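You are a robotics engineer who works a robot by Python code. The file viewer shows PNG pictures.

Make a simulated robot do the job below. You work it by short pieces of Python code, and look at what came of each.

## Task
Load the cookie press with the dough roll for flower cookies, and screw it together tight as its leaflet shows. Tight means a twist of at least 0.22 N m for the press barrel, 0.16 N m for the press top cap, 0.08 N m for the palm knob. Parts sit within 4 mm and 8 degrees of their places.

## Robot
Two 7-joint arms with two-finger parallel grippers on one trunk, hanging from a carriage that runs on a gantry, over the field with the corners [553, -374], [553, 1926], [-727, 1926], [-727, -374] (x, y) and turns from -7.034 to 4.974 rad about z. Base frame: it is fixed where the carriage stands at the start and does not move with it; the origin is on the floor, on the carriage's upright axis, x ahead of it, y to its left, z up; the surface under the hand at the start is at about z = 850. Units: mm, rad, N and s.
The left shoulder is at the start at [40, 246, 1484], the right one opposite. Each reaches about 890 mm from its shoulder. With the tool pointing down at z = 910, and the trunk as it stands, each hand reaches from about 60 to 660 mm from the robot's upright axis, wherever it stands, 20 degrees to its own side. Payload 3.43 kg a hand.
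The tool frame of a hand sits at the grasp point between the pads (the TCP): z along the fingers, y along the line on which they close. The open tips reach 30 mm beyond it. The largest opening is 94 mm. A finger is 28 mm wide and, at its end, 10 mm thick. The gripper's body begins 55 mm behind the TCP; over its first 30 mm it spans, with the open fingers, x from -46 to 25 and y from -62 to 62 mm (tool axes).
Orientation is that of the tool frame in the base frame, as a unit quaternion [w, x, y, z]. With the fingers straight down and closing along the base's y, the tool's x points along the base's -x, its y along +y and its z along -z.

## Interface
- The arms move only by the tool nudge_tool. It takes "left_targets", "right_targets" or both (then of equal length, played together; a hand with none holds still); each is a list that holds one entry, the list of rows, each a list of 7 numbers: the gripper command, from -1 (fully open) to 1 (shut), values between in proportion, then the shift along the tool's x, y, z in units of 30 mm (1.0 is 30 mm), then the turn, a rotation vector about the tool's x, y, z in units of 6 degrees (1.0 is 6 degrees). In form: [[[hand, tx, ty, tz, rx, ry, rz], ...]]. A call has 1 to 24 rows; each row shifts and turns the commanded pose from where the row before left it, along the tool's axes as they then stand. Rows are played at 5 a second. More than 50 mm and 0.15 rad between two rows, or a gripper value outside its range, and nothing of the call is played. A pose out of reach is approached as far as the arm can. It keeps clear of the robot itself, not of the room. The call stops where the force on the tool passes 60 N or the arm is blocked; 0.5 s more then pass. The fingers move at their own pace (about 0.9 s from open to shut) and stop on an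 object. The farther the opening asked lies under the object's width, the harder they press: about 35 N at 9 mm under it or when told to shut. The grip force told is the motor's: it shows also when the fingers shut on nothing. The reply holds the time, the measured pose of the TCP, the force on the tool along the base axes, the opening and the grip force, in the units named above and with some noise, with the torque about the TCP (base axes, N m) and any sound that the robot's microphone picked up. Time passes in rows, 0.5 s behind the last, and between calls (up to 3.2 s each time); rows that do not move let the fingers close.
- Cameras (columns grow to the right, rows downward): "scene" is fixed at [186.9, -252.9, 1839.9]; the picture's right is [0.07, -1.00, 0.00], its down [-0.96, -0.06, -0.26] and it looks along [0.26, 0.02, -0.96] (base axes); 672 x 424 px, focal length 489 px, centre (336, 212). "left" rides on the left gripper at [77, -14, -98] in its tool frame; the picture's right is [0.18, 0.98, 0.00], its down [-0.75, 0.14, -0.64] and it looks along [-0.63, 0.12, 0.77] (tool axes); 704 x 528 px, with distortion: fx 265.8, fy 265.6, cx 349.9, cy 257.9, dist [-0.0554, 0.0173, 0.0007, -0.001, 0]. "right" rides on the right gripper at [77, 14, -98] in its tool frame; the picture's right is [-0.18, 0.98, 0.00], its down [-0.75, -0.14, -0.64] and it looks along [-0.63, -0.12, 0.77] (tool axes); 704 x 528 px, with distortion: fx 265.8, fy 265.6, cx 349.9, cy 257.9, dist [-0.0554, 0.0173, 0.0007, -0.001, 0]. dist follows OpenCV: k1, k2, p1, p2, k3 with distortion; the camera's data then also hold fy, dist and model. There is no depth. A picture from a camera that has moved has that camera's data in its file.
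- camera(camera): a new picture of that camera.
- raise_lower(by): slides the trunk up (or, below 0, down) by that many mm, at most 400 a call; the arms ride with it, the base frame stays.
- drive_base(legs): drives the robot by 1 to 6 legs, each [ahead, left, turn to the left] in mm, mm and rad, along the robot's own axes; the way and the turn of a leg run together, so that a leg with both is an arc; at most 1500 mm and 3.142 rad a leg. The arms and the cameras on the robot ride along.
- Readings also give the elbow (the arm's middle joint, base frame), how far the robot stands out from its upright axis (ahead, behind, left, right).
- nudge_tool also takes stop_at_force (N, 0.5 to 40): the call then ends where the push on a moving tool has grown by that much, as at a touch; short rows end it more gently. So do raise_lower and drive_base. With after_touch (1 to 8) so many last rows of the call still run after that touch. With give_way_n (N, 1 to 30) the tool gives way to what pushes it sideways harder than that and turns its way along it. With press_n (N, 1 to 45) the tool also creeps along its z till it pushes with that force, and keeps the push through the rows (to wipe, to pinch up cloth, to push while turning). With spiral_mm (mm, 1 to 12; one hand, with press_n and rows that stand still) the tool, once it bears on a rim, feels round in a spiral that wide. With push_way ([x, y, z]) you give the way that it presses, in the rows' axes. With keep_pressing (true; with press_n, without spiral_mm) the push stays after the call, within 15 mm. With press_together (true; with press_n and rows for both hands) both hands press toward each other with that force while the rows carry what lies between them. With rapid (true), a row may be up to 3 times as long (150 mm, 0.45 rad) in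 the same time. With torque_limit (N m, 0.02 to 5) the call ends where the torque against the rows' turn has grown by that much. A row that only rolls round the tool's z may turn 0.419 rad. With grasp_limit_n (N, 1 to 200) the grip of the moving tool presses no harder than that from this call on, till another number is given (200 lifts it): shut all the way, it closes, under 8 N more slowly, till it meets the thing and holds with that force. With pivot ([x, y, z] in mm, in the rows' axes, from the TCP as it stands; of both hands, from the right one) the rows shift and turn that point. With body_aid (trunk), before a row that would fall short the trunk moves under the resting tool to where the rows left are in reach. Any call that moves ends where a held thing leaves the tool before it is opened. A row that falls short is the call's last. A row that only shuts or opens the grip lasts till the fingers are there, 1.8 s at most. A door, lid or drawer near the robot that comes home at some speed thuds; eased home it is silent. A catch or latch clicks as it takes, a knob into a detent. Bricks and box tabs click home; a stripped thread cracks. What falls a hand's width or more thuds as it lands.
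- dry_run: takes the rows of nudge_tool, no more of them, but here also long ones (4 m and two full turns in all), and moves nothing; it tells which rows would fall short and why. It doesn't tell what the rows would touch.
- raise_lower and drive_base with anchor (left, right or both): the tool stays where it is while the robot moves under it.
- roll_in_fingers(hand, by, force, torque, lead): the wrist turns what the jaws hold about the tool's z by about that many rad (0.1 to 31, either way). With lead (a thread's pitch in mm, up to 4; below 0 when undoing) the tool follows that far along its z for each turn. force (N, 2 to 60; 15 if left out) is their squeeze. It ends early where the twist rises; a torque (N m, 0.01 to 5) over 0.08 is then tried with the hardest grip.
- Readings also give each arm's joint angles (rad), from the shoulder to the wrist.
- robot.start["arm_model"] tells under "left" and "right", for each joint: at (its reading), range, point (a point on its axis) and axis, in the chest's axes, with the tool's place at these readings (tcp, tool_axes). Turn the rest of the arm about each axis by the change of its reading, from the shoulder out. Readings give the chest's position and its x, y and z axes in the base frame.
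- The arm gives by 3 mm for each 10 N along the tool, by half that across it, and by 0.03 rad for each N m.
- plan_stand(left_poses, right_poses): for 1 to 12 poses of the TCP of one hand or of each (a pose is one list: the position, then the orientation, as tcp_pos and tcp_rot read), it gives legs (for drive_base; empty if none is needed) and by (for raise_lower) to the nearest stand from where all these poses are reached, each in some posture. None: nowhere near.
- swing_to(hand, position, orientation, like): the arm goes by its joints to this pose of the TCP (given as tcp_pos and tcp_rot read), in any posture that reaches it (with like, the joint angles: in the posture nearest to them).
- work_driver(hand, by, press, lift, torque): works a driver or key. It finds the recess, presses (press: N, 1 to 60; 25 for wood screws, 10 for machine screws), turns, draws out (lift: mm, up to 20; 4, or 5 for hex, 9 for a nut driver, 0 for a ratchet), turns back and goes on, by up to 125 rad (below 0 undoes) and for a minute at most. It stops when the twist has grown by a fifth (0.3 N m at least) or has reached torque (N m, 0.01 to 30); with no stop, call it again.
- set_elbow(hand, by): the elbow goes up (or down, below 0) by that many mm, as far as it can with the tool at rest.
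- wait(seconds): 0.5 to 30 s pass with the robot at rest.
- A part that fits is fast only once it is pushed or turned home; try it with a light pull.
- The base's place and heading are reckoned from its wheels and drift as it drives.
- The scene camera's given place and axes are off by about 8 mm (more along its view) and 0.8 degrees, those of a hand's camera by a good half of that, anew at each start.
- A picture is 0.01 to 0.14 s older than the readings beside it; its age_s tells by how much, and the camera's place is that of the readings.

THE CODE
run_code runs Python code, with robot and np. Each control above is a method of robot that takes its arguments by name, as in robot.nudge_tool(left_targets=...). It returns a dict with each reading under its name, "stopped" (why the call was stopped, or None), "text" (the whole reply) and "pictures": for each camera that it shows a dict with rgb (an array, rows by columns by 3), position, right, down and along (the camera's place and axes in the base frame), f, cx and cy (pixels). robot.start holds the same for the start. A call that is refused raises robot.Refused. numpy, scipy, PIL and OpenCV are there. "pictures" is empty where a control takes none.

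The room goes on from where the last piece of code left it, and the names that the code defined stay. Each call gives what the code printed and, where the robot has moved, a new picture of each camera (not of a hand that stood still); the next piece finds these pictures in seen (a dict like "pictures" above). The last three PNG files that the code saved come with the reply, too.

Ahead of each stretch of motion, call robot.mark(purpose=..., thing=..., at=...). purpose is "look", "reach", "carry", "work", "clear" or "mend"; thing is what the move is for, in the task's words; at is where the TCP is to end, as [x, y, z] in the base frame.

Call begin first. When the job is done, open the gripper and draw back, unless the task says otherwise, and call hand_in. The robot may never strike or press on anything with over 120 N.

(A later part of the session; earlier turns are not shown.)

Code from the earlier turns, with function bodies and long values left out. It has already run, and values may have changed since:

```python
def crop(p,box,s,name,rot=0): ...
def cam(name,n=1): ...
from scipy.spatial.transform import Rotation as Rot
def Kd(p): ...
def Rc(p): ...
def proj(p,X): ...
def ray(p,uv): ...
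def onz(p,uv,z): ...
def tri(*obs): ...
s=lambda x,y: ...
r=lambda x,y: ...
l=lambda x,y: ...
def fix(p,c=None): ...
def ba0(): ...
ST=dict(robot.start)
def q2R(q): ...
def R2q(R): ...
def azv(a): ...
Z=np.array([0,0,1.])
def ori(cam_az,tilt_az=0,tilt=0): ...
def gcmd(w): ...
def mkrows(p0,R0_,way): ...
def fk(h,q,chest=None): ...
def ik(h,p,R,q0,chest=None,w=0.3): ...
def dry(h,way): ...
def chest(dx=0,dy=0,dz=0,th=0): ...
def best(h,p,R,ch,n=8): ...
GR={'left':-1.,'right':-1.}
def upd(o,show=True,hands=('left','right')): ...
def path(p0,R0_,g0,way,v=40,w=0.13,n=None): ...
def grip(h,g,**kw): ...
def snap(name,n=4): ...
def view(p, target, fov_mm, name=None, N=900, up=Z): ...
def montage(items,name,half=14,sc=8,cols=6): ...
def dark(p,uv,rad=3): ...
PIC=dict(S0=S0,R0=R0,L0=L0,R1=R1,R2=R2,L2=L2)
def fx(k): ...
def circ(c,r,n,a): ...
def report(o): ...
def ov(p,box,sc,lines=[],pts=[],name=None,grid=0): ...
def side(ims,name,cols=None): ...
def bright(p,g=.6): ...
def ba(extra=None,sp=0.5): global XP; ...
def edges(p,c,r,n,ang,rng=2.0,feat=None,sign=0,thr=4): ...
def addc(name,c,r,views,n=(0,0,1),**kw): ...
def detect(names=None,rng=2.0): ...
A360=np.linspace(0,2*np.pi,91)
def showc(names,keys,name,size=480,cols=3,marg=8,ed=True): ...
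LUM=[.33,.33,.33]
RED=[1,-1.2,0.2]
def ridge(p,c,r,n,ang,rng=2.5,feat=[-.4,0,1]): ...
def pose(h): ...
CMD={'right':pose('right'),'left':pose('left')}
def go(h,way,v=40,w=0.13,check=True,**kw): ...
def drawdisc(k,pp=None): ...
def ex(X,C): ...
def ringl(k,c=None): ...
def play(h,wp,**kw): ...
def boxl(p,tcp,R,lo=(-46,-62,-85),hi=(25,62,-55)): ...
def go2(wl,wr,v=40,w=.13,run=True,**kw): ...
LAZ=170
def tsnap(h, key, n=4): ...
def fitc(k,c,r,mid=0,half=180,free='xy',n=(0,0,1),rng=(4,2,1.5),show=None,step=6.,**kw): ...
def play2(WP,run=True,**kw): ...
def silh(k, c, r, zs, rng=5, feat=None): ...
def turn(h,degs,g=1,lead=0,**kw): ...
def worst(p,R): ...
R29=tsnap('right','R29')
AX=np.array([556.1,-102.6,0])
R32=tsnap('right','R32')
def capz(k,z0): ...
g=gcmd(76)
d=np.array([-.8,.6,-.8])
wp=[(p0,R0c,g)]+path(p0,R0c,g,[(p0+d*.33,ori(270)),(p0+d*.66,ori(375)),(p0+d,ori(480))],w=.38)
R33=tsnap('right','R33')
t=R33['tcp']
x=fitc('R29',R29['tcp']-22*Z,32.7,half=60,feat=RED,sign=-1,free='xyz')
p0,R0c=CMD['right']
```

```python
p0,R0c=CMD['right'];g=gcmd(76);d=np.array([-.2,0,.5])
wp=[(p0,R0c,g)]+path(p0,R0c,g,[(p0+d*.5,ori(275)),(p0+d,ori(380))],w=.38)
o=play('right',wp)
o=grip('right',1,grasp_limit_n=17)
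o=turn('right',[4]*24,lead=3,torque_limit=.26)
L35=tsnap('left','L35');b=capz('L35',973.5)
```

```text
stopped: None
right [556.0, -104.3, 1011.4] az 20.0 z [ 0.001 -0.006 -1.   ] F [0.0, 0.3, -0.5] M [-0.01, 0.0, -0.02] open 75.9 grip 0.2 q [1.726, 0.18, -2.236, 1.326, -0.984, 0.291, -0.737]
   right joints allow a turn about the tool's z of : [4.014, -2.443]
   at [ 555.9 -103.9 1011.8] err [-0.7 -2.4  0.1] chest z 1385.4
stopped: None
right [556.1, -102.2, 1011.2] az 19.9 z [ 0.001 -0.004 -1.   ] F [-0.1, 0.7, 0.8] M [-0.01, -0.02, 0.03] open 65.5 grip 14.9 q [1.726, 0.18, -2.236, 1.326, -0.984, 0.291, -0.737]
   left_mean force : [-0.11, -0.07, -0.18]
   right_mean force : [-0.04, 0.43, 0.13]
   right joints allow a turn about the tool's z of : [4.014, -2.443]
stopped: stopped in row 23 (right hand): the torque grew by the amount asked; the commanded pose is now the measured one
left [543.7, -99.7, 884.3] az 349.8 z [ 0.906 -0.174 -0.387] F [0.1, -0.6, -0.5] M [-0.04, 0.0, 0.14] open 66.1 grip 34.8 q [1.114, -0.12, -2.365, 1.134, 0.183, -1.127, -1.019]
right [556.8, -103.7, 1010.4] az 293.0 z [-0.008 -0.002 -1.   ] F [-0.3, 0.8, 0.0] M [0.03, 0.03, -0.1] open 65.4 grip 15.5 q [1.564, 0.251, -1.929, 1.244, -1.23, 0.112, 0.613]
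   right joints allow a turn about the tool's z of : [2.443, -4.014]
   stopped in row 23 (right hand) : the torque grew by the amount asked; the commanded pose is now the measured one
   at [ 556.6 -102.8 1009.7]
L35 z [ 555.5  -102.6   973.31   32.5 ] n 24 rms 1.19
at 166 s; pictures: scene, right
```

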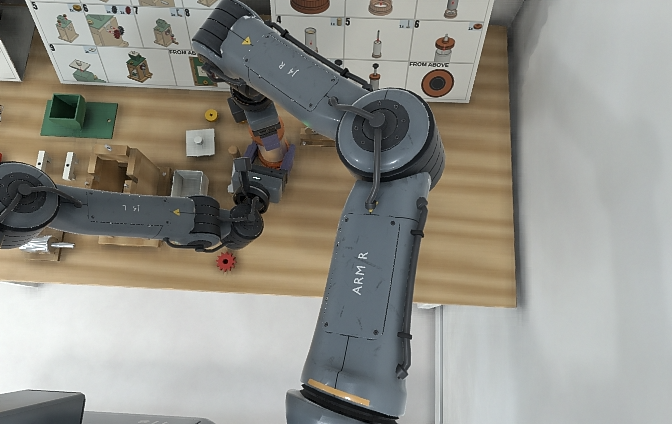

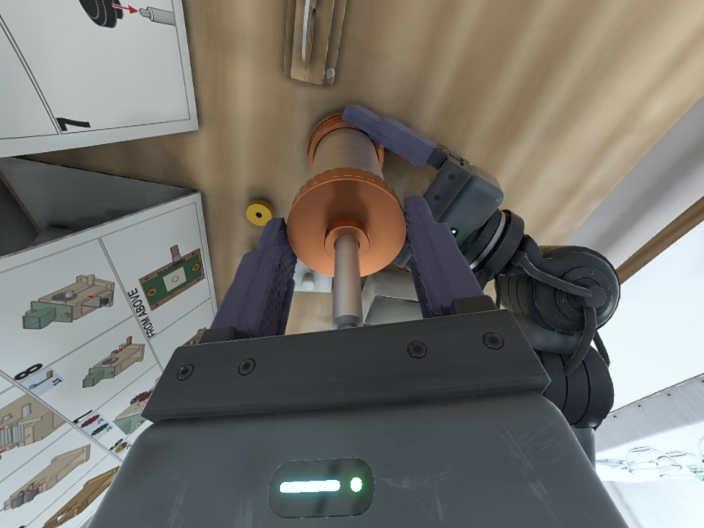

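```python
o=turn('right',[1,1,0,0]);print(o['text'][-260:])
```

```text
stopped: None
left [543.9, -99.6, 884.3] az 349.5 z [ 0.903 -0.185 -0.387] F [0.5, 0.6, -0.3] M [-0.11, 0.04, -0.19] open 66.1 grip 34.1 q [1.117, -0.12, -2.372, 1.14, 0.188, -1.121, -1.019]
right [556.9, -103.6, 1010.4] az 291.3 z [-0.006 -0.001 -1.   ] F [-0.1, 0.0, 0.6] M [-0.01, -0.01, 0.25] open 65.1 grip 15.2 q [1.56, 0.251, -1.923, 1.243, -1.234, 0.106, 0.637]
   left_mean force : [0.86, 0.52, 0.28]
   right_mean force : [0.04, -0.29, 0.06]
   right joints allow a turn about the tool's z of : [2.443, -4.014]
   at [ 557.2 -102.9 1010. ]
out the tool's z of: [2.443, -4.014]
trunk travel left (down, up): [-536.0, 245.0]
robot x, y, heading: [3.2, -0.6, -0.0]
stands out: [612.0, 94.0, 310.0, 383.0]
chest position: [0.7, 0.1, 1383.0]
chest axes: [[1.0, 0.0, 0.0], [0.0, 1.0, 0.0], [0.0, 0.0, 1.0]]
at 167 s; pictures: scene
```

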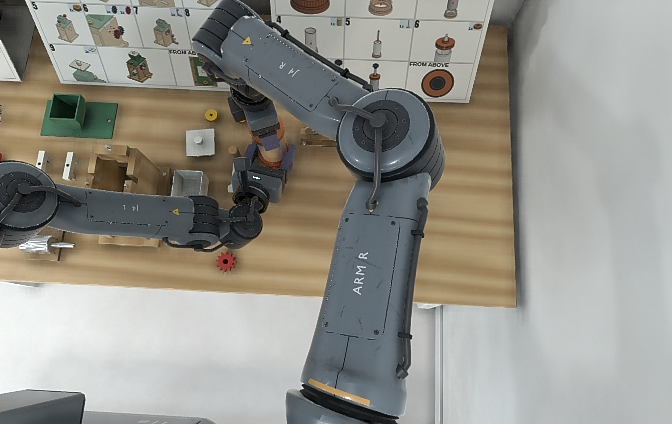

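```python
o=turn('right',[.5,0,0]);print(o['text'][-200:])
```

```text
stopped: None
left [543.9, -99.6, 884.3] az 349.5 z [ 0.903 -0.185 -0.387] F [-0.1, 1.0, -0.7] M [-0.12, -0.03, -0.24] open 66.1 grip 34.9 q [1.117, -0.12, -2.372, 1.14, 0.188, -1.121, -1.019]
right [556.9, -103.6, 1010.4] az 290.8 z [-0.006 -0.001 -1.   ] F [0.1, 0.3, 0.6] M [-0.04, -0.04, 0.28] open 65.1 grip 15.2 q [1.56, 0.251, -1.922, 1.243, -1.236, 0.106, 0.644]
   left_mean force : [0.09, 0.46, -0.85]
   right_mean force : [-0.11, -0.2, 0.36]
   right joints allow a turn about the tool's z of : [2.443, -4.014]
   at [ 556.2 -101.9 1010.5]
, up): [-536.0, 245.0]
robot x, y, heading: [3.2, -0.6, -0.0]
stands out: [612.0, 94.0, 310.0, 383.0]
chest position: [0.7, 0.1, 1383.0]
chest axes: [[1.0, 0.0, 0.0], [0.0, 1.0, 0.0], [0.0, 0.0, 1.0]]
at 167 s; pictures: scene
```

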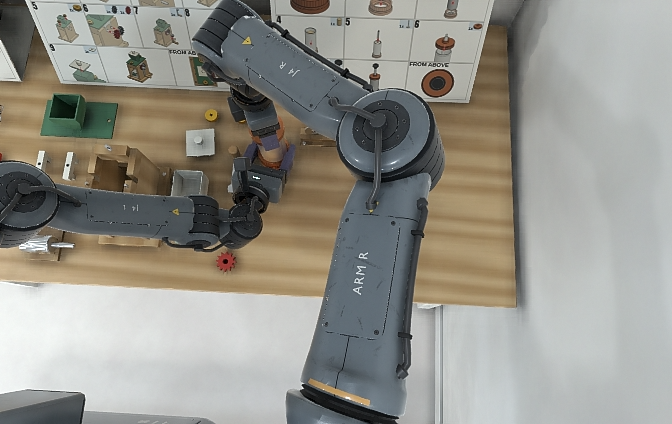

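```python
KN=np.array([475.2,-289.2,0]);RL2=ori(LAZ+180,LAZ,89);pL2=AX+20*azv(LAZ)+1017*Z
q=np.array(ST['left_joint angles'])
for p_,R_,g_ in path(*CMD['left'],-1,[(pL2,RL2)],v=20):
    q,e=ik('left',p_,R_,q)
pts=fk('left',q)[2];print(e,q,pts[3:6].round())
robot.mark(purpose='reach',thing='palm knob',at=list(KN+889*Z))
o=grip('right',gcmd(78))
p0,R0c=CMD['right'];pl,Rl=CMD['left'];gl=gcmd(84)
wr=path(p0,R0c,GR['right'],[(p0+35*Z,ori(291)),((565,-175,1060),ori(295)),((500,-275,985),ori(330),gcmd(60)),(KN+920*Z,ori(345),gcmd(56))],v=26)
wl=[(pl,Rl,gl)]*7+path(pl,Rl,gl,[(pL2,RL2)],v=20)
print(len(wr),len(wl),[w_[0].round() for w_ in wr[5:9]])
o=play2({'right':wr,'left':wl})
R36=tsnap('right','R36');L36=tsnap('left','L36')
```

```text
0.00024078240282051134 [ 1.437 -0.25  -2.566  1.43   0.09  -1.566 -0.694] [[ 358.  146. 1314.]
 [ 359.  -17. 1080.]
 [ 349.  -66. 1020.]]
stopped: None
right [556.8, -103.6, 1010.4] az 290.4 z [-0.007  0.    -1.   ] F [0.5, 0.7, 1.4] M [-0.01, -0.01, 0.0] open 78.0 grip 0.1 q [1.559, 0.253, -1.92, 1.243, -1.237, 0.105, 0.653]
   left_mean force : [0.11, 0.32, -0.41]
   right_mean force : [0.3, -0.28, -0.22]
   right joints allow a turn about the tool's z of : [2.443, -4.014]
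14 15 [array([ 561., -197., 1056.]), array([ 550., -219., 1046.]), array([ 536., -239., 1031.]), array([ 521., -256., 1014.])]
15 every row is in reach
stopped: None
left [537.4, -98.0, 1019.2] az 8.6 z [ 0.982 -0.189 -0.011] F [-0.9, -0.7, 0.3] M [-0.02, 0.0, -0.02] open 83.9 grip 0.1 q [1.456, -0.258, -2.571, 1.438, -0.012, -1.559, -0.579]
right [474.1, -289.4, 919.6] az 344.6 z [-0.004 -0.001 -1.   ] F [0.0, -0.2, 0.0] M [0.01, 0.0, -0.02] open 55.8 grip 0.0 q [1.532, 0.717, -2.173, 1.592, -0.948, -0.04, -0.431]
   left joints allow a turn about the tool's z of : [3.316, -3.491]
   right joints allow a turn about the tool's z of : [3.665, -2.618]
   right at [ 473.9 -288.9  920.1] err [-1.3  0.3  0.1] [-0.19  0.31 -0.4 ] chest z 1384.0 elbow [310.9, -448.3, 1352.8]
   left at [ 537.6  -96.5 1019.1] err [1.2 2.7 2.1] [-0.32 -0.26 -0.96] chest z 1384.0 elbow [357.2, 144.6, 1320.2]
at 172 s; pictures: scene, right, left
```

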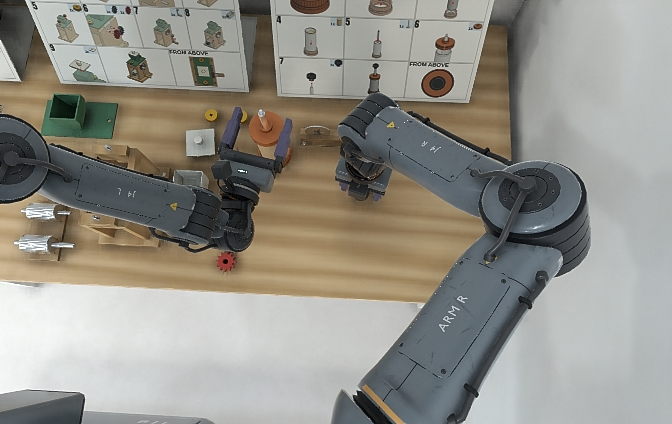

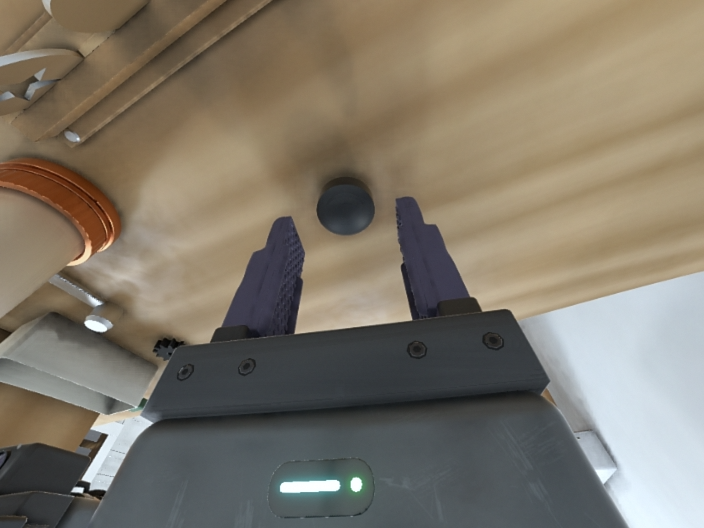

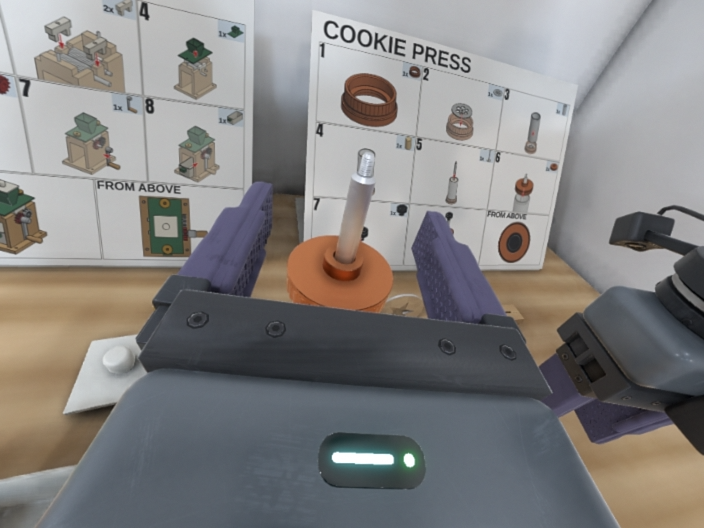

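```python
CMD['left']=pose('left');L36=tsnap('left','L36');tl,Rl=CMD['left']
x=fitc('L36',AX+988*Z,32.7,half=100,feat=RED,sign=-1,free='xyz');i1=fitc.im;print(Rl.T@(x[:3]-tl))
x=fitc('L36',AX+988*Z,32.7,half=100,feat=RED,sign=-1,free='xy');print(Rl.T@(x[:3]-tl))
pts=silh('L36',x[:2],6,[1001,1003,1015,1030,1042],2)
i2=ov(L36,(320,135,400,275),5,[proj(fx('L36'),circ((x[0],x[1],z),r_,(0,0,1),A360)) for z,r_ in((1047,6),(1060,2))],[pts])
CMD['right']=(CMD['right'][0],Rot.from_rotvec(np.radians([-.15,.3,-.3])).as_matrix()@CMD['right'][1]);R36=tsnap('right','R36')
xk=fitc('R36',KN+873*Z,18,half=100,feat=[1,0,0],sign=1,free='xyr');i3=fitc.im
xk2=fitc('R36',KN+861*Z,18,mid=180,half=70,feat=[1,0,0],sign=1,free='xy');i4=fitc.im
side([i1,i2,i3,i4],'a.png',2)
v=view(fx('L10'),KN+865*Z,70,N=700)
ov(v,(0,0,700,700),1,[proj(v,circ(KN+z*Z,r_,(0,0,1),A360)) for z,r_ in((850,8.5),(861,18),(873,18),(879,1))],name='b.png')
v=view(fx('L36'),(790,-310,1030),520,'c.png',1100)
```

```text
L36 xyz [ 557.05 -101.86  989.57   32.7 ] n 30 rms 0.19
[-29.324   1.471  20.435]
L36 xy [ 559.32 -102.66  988.     32.7 ] n 30 rms 0.39
[-30.87    1.818  22.84 ]
L36 view az -18.4 D 123.8 
 [[1001.   1003.   1015.   1030.   1042.  ]
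 [   0.39    0.44   -0.55   -0.4    -0.78]
 [   5.19    5.31    6.02    5.95    6.42]]
R36 xyr [ 476.33 -289.24  873.     18.  ] n 34 rms 0.11
R36 xy [ 475.86 -289.04  861.     18.  ] n 24 rms 0.21
at 172 s; pictures: a.png, b.png, c.png
```

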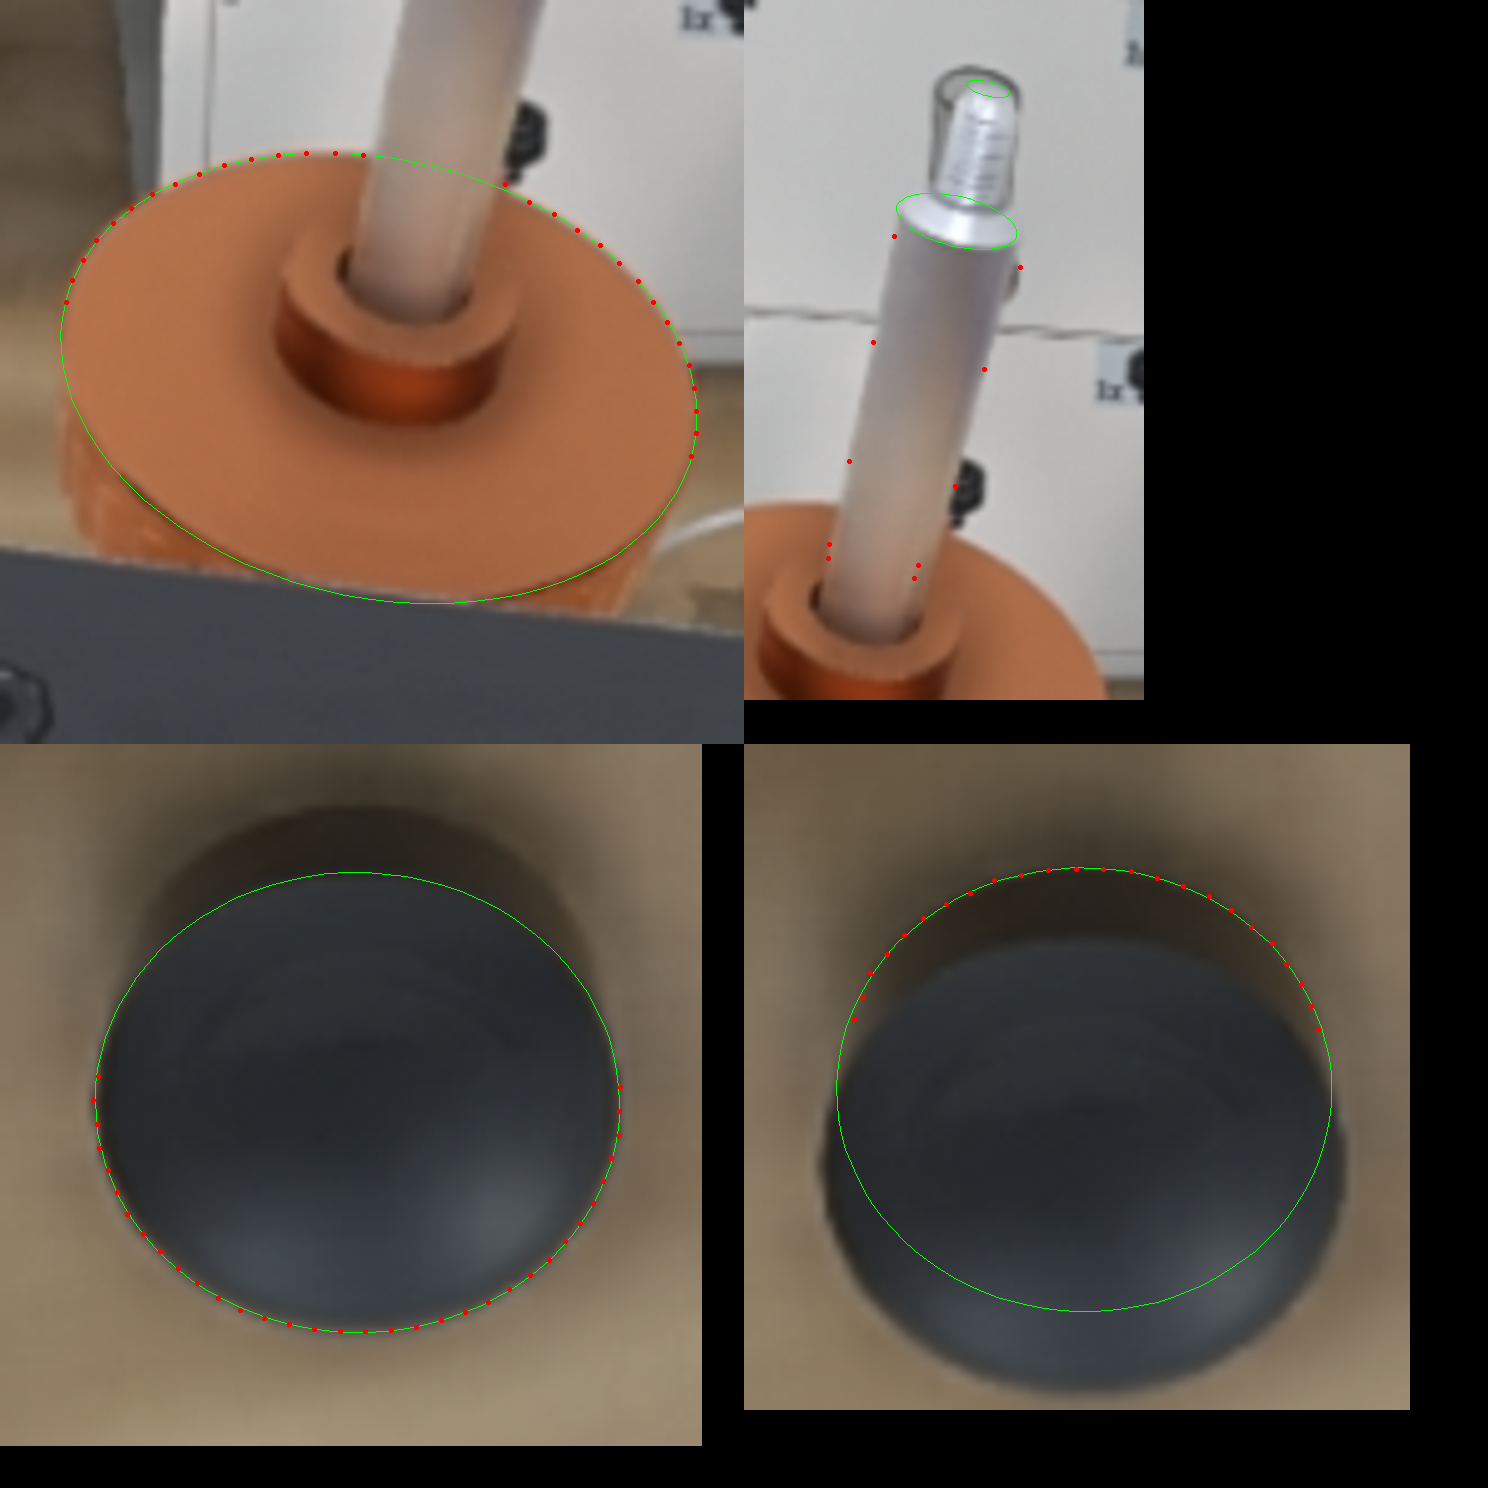

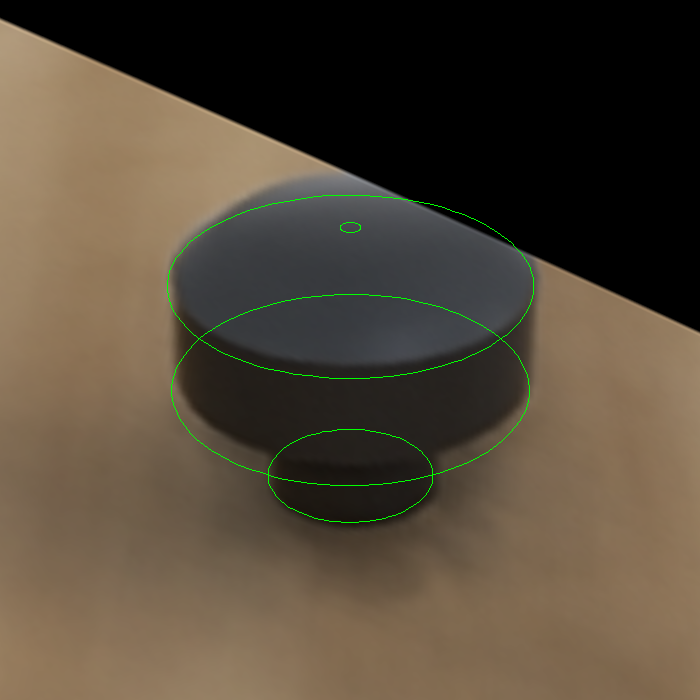

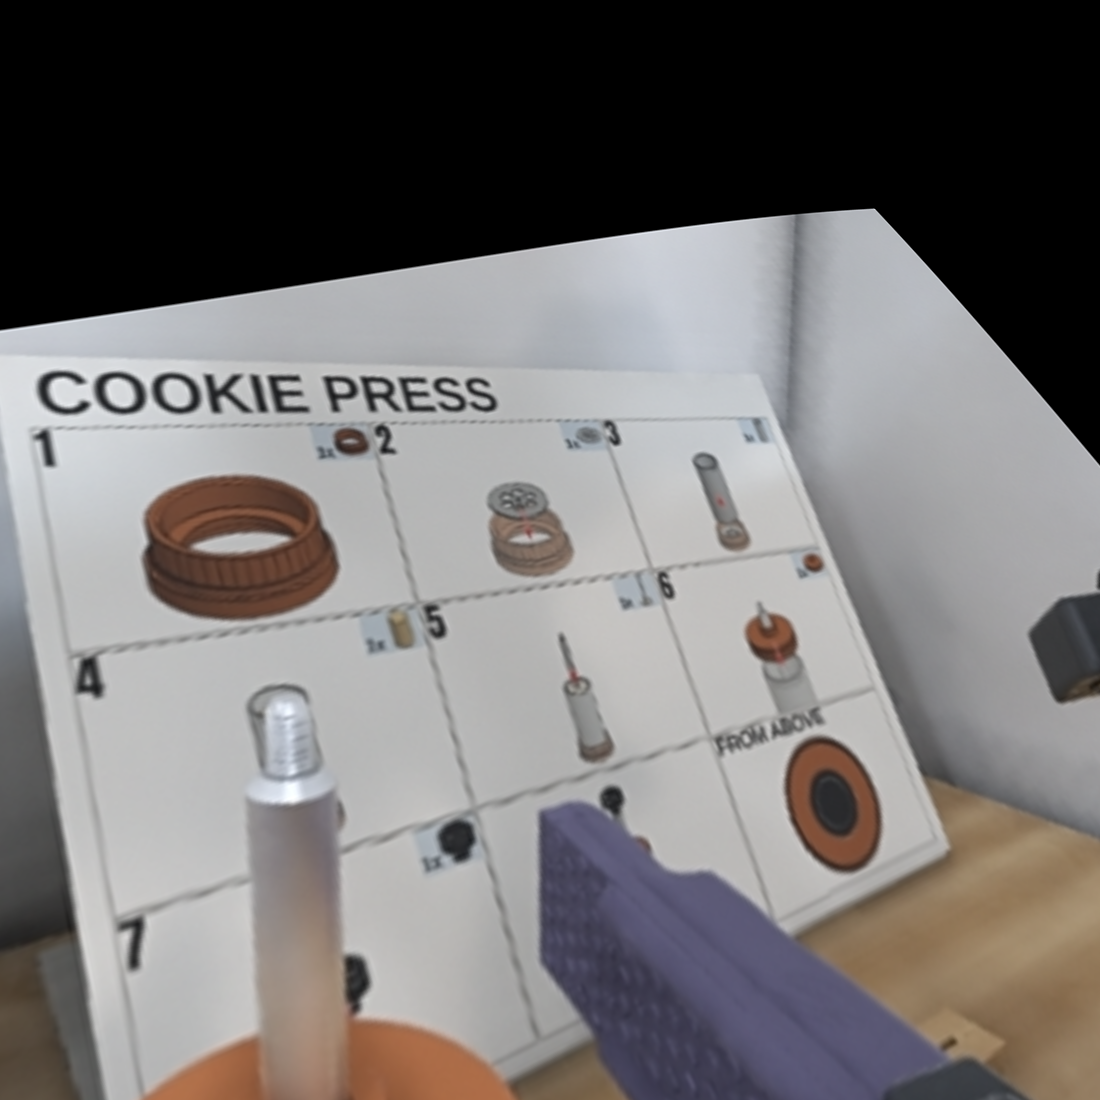

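```python
CMD['right']=(CMD['right'][0]+[-1.1,0,.7],CMD['right'][1])
pl=tl+Rl@[-3,1.9,1.5];g=GR['right']
wr=path(*CMD['right'],g,[(KN+891*Z,ori(345))],v=10);wr+=[(wr[-1][0],wr[-1][1],1)]
wl=path(tl,Rl,GR['left'],[(pl,Rl,gcmd(26))],n=len(wr)-1);wl+=[(pl,Rl,gcmd(24))]
o=play2({'right':wr[:-1],'left':wl[:-1]})
o=grip('right',1,grasp_limit_n=25)
L37=tsnap('left','L37');tl,Rl=CMD['left']
x=fitc('L37',AX+989*Z,32.7,half=20,feat=RED,sign=-1,free='z')
c=tl+Rl@[0,0,19.5];pts=silh('L37',c[:2],6,[1026,1030,1034,1038],3)
ov(L37,(300,130,420,290),5,pts=[pts],name='a.png')
R37=tsnap('right','R37');t=R37['tcp']
xk=fitc('R37',t-17*Z,18,half=60,feat=[1,0,0],sign=1,free='xy');print(R37['R'].T@(xk[:3]-t))
```

```text
4 every row is in reach
stopped: None
left [539.6, -100.9, 1014.0] az 8.6 z [ 0.982 -0.189 -0.011] F [-0.1, 0.8, -0.4] M [0.01, 0.0, 0.0] open 26.4 grip 0.0 q [1.438, -0.269, -2.578, 1.407, -0.012, -1.548, -0.578]
right [475.4, -289.2, 890.8] az 345.1 z [ 0.004 -0.001 -1.   ] F [0.9, -0.3, -0.3] M [-0.02, 0.02, -0.02] open 55.8 grip 0.1 q [1.447, 0.696, -2.147, 1.518, -0.911, -0.07, -0.482]
   left joints allow a turn about the tool's z of : [3.316, -3.491]
   right joints allow a turn about the tool's z of : [3.665, -2.618]
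   right at [ 475.7 -289.3  891.1] err [ 0.5 -0.1  0.1] [-0.19 -0.15  0.08] chest z 1384.4 elbow [314.2, -443.5, 1331.6]
   left at [ 540.   -99.5 1013.9] err [ 1.3 -0.8 -2.2] [ 0.02 -0.05 -0.11] chest z 1384.4 elbow [356.4, 140.2, 1314.9]
stopped: None
right [475.3, -289.3, 890.7] az 345.1 z [ 0.004 -0.001 -1.   ] F [-0.2, 0.0, 0.2] M [-0.03, -0.02, 0.0] open 34.8 grip 21.0 q [1.447, 0.696, -2.147, 1.518, -0.911, -0.07, -0.482]
   left_mean force : [0.19, -0.1, 0.06]
   right_mean force : [-0.12, 0.1, -0.19]
   right joints allow a turn about the tool's z of : [3.665, -2.618]
L37 z [ 556.1  -102.6   990.59   32.7 ] n 3 rms 0.56
L37 view az -17.7 D 120.6 
 [[1026.   1030.   1034.   1038.  ]
 [   0.41    0.41    0.39    0.38]
 [   5.96    6.04    6.06    6.07]]
R37 xy [ 474.76 -289.14  874.     18.  ] n 20 rms 0.15
[-0.437  0.059 17.   ]
at 175 s; pictures: scene, right, left, a.png
```

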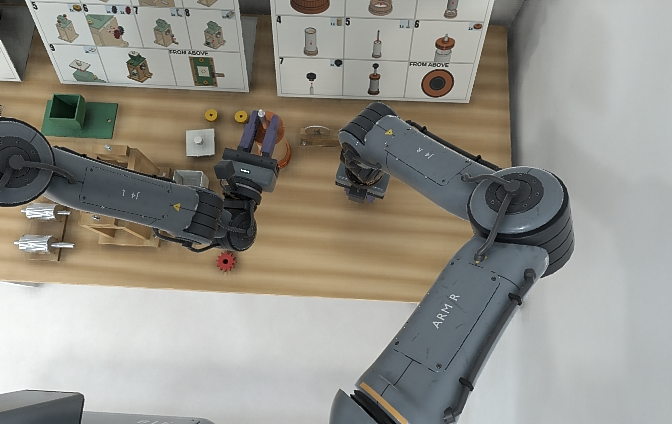

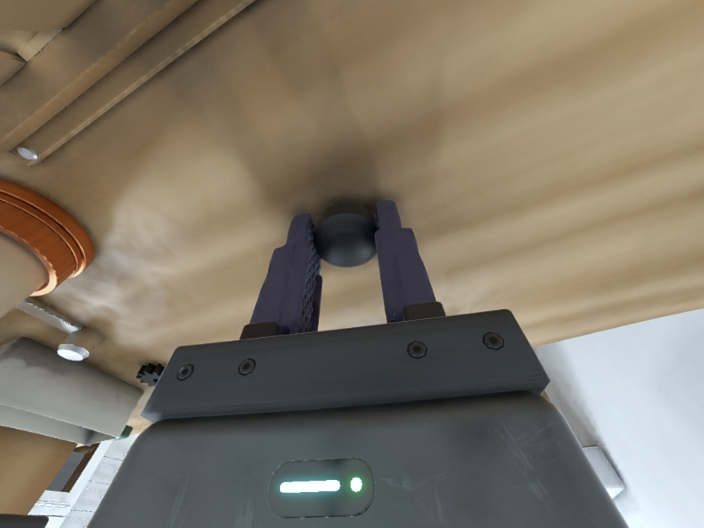

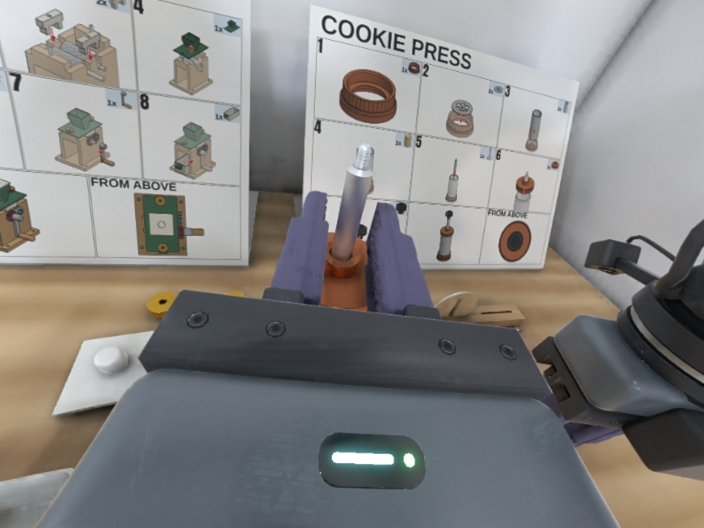

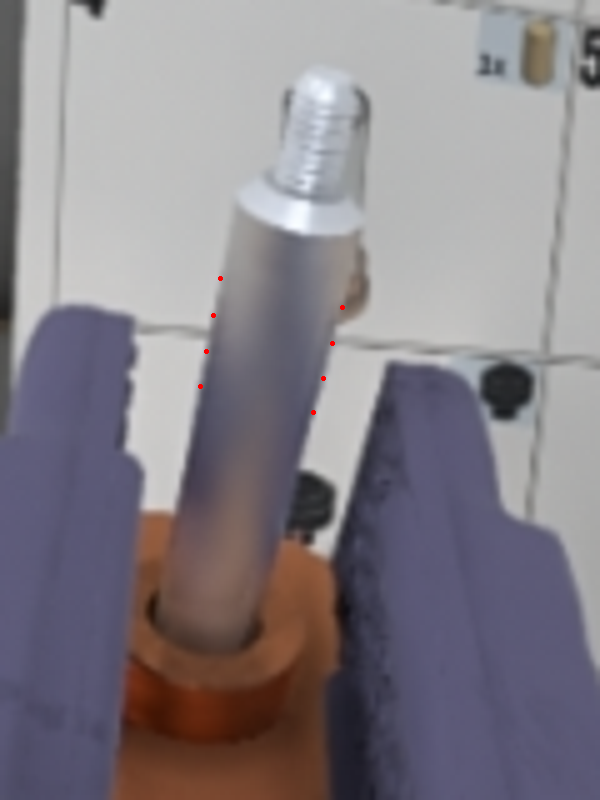

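```python
robot.mark(purpose='carry',thing='palm knob',at=list(AX+1095*Z))
wr=path(*CMD['right'],1,[(KN+920*Z,ori(345)),((540,-228,1045),ori(395)),((556,-160,1110),ori(440)),(AX+1106*Z,ori(480))],v=36,w=.14)
o=play2({'right':wr,'left':[(tl,Rl,1)]})
R38=tsnap('right','R38');L38=tsnap('left','L38');PIC['S38']=snap('scene')
side([ov(bright(L38,.7),(300,50,440,200),6),ov(bright(R38,.7),(280,110,420,280),5)],'a.png')
```

```text
19 every row is in reach
stopped: None
left [539.5, -100.8, 1013.9] az 1.7 z [ 0.982 -0.187 -0.011] F [-0.2, 0.2, 0.0] M [0.01, -0.06, -0.02] open 10.9 grip 35.0 q [1.442, -0.267, -2.573, 1.414, -0.016, -1.55, -0.578]
right [556.1, -104.5, 1106.7] az 119.8 z [ 0.006 -0.001 -1.   ] F [-0.3, -0.3, -0.6] M [-0.01, 0.01, 0.0] open 34.8 grip 21.0 q [1.946, 0.209, -2.243, 1.452, -1.021, 0.424, -2.424]
   left joints allow a turn about the tool's z of : [3.316, -3.491]
   right joints allow a turn about the tool's z of : [5.585, -0.698]
   right at [ 556.7 -103.7 1107.1] err [ 0.6 -1.1  1.1] [-0.05 -0.46 -0.15] chest z 1383.0 elbow [360.2, -291.1, 1489.9]
   left at [ 539.8  -99.3 1013.8] err [ 1.1 -0.7 -2.3] [ 0.1  -0.05 -0.08] chest z 1383.0 elbow [354.6, 142.4, 1315.0]
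at 179 s; pictures: scene, right, left, a.png
```

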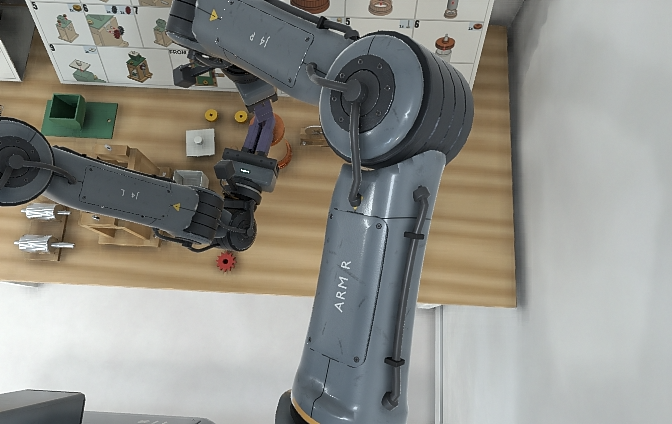

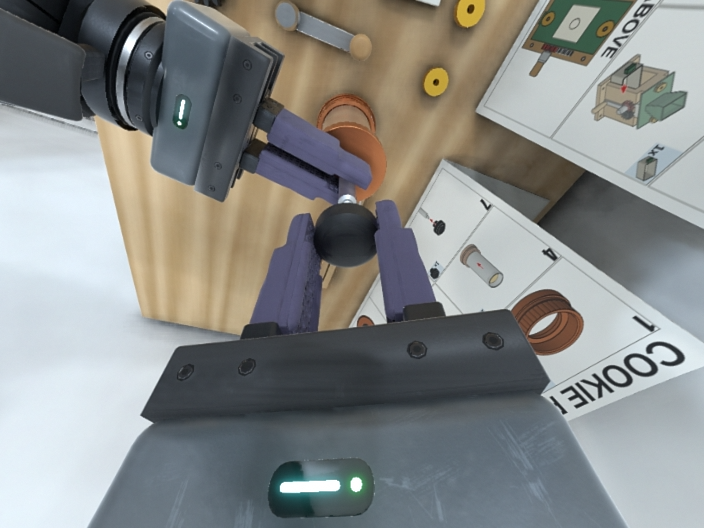

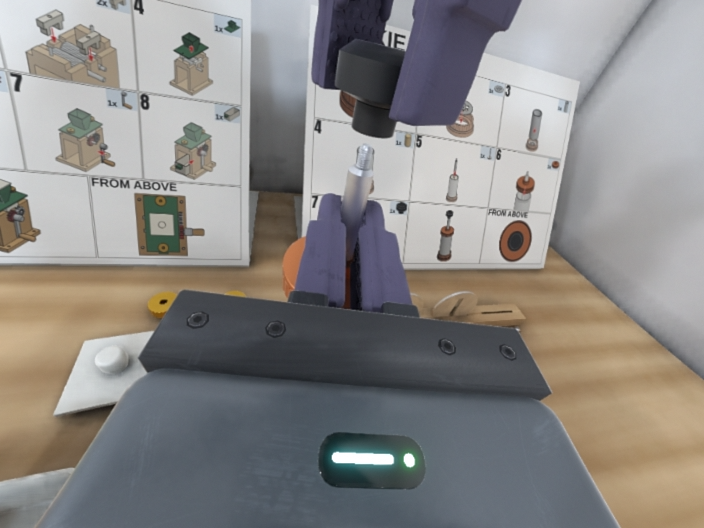

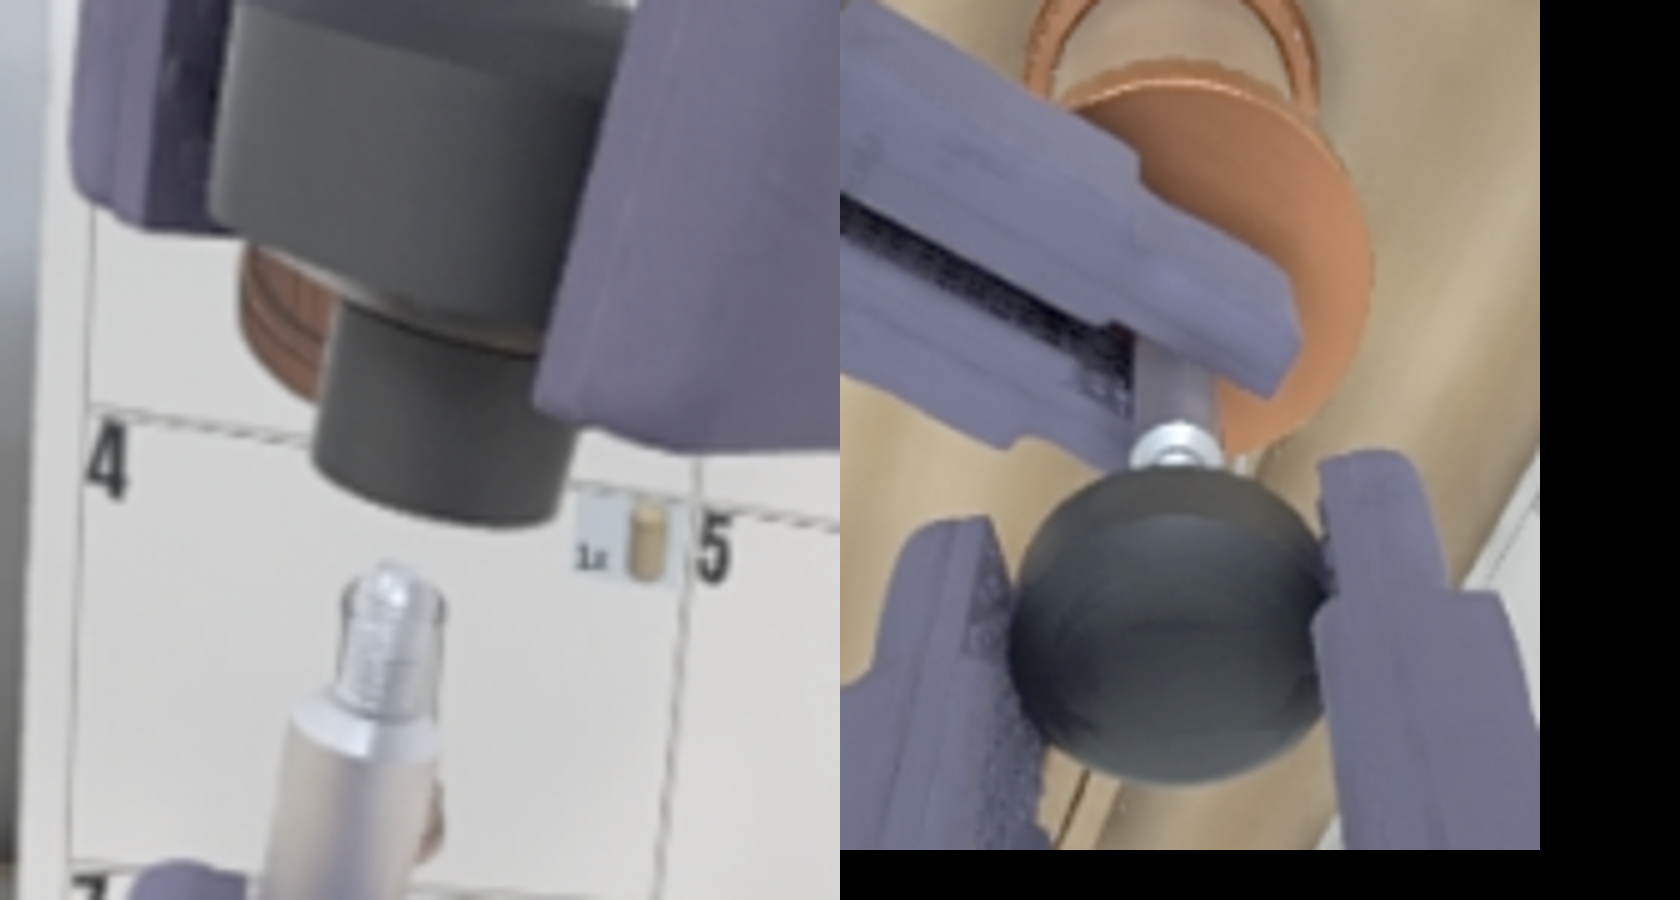

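```python
c=tl+Rl@[0,0,19.5]
p1=silh('L38',c[:2],6,[1036,1039,1042],2.5)
p2=silh('L38',c[:2],8.7,[1071,1072,1073],4)
t=R38['tcp']
xs=fitc('R38',(t[0],t[1],1046),6,mid=180,half=100,feat=LUM,sign=-1,free='xy',rng=(4,2,1.5),step=10.);i1=fitc.im
xk=fitc('R38',t-17*Z,18,half=60,feat=[1,0,0],sign=1,free='xy')
xk2=fitc('R38',t-27.5*Z,18,mid=180,half=65,feat=[1,0,0],sign=1,free='xy')
xc=fitc('R38',(t[0],t[1],987.5),32.7,mid=90,half=50,feat=RED,sign=-1,free='xy')
d=t-fx('R38')['position'];print('R view az',np.degrees(np.arctan2(d[1],d[0])))
side([i1,ov(L38,(320,95,420,205),6,pts=[p1,p2])],'a.png')
```

```text
L38 view az -17.7 D 120.6 
 [[1036.   1039.   1042.  ]
 [   0.75   -1.     -0.99]
 [   5.03    6.78    6.8 ]]
L38 view az -17.7 D 120.6 
 [[1071.   1072.   1073.  ]
 [  -0.93   -0.98   -1.05]
 [   8.87    8.82    8.75]]
R38 xy [ 556.29 -102.35 1046.      6.  ] n 20 rms 0.23
R38 xy [ 556.17 -102.73 1089.     18.  ] n 19 rms 0.31
R38 xy [ 556.38 -102.87 1078.5    18.  ] n 22 rms 0.18
R38 xy [ 555.58 -101.07  987.5    32.7 ] n 17 rms 0.29
R view az -71.00666291189142
at 179 s; pictures: a.png
```

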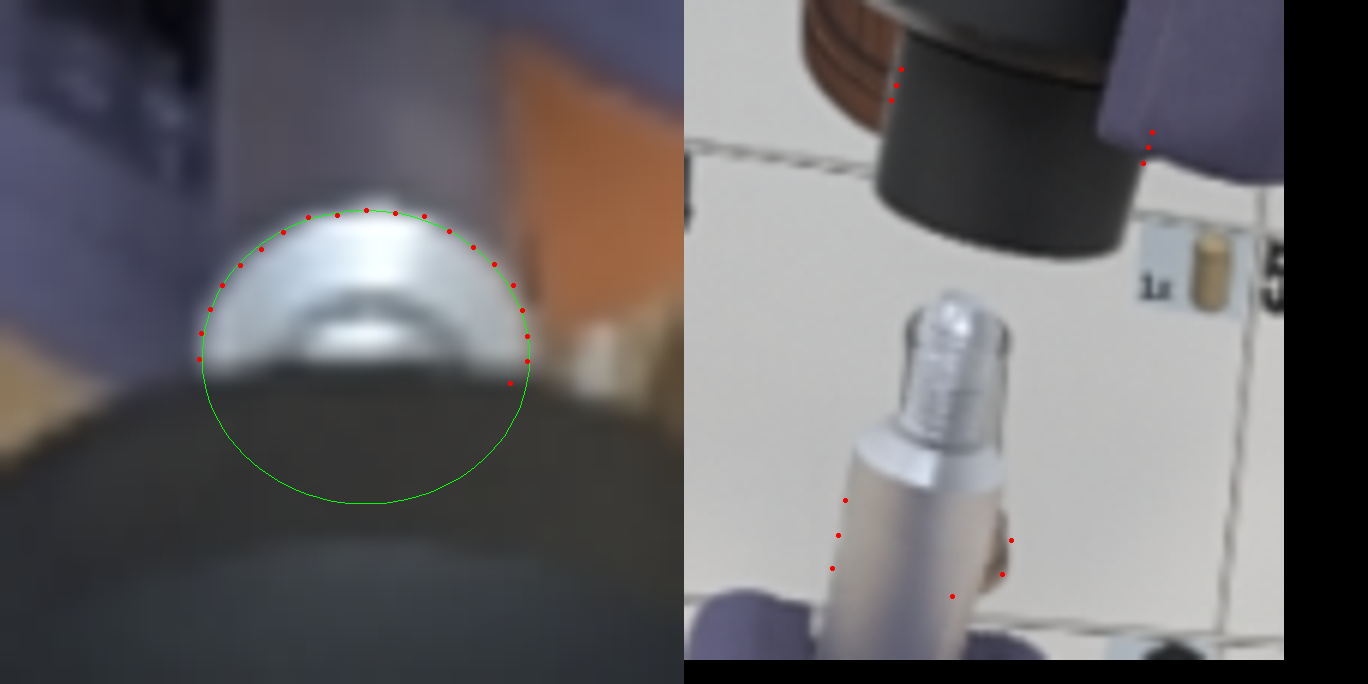

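```python
CMD['right']=(CMD['right'][0]+[-.3,-.75,.8],Rot.from_rotvec(np.radians([0,-.35,-.1])).as_matrix()@CMD['right'][1]);Rr=ori(480)
zs=[1105,1103]+list(np.arange(1101.5,1087,-1.2))
o=play('right',[(AX+z*Z,Rr,1) for z in zs],stop_at_force=3)
print(ST['left_ft_force'])
R39=tsnap('right','R39');L39=tsnap('left','L39')
side([ov(bright(L39,.7),(300,70,440,220),6),ov(bright(R39,.7),(280,110,420,280),5)],'a.png')
```

```text
stopped: stopped in row 11 (right hand): the force on the tool changed by as much as was asked; the commanded pose now lies on the row's line, as far along as the tool got
right [556.7, -102.2, 1093.6] az 119.8 z [-0.004  0.    -1.   ] F [-0.6, -1.2, 0.2] M [-0.02, -0.02, 0.0] open 34.8 grip 20.5 q [1.92, 0.195, -2.25, 1.428, -1.012, 0.422, -2.428]
   right joints allow a turn about the tool's z of : [5.585, -0.698]
   stopped in row 11 (right hand) : the force on the tool changed by as much as was asked; the commanded pose now lies on the row's line, as far along as the tool got
   at [ 557.1 -101.7 1093.2] err [1.  0.9 6.1] chest z 1383.0
[0.1, 0.2, 0.0]
at 182 s; pictures: scene, right, left, a.png
```

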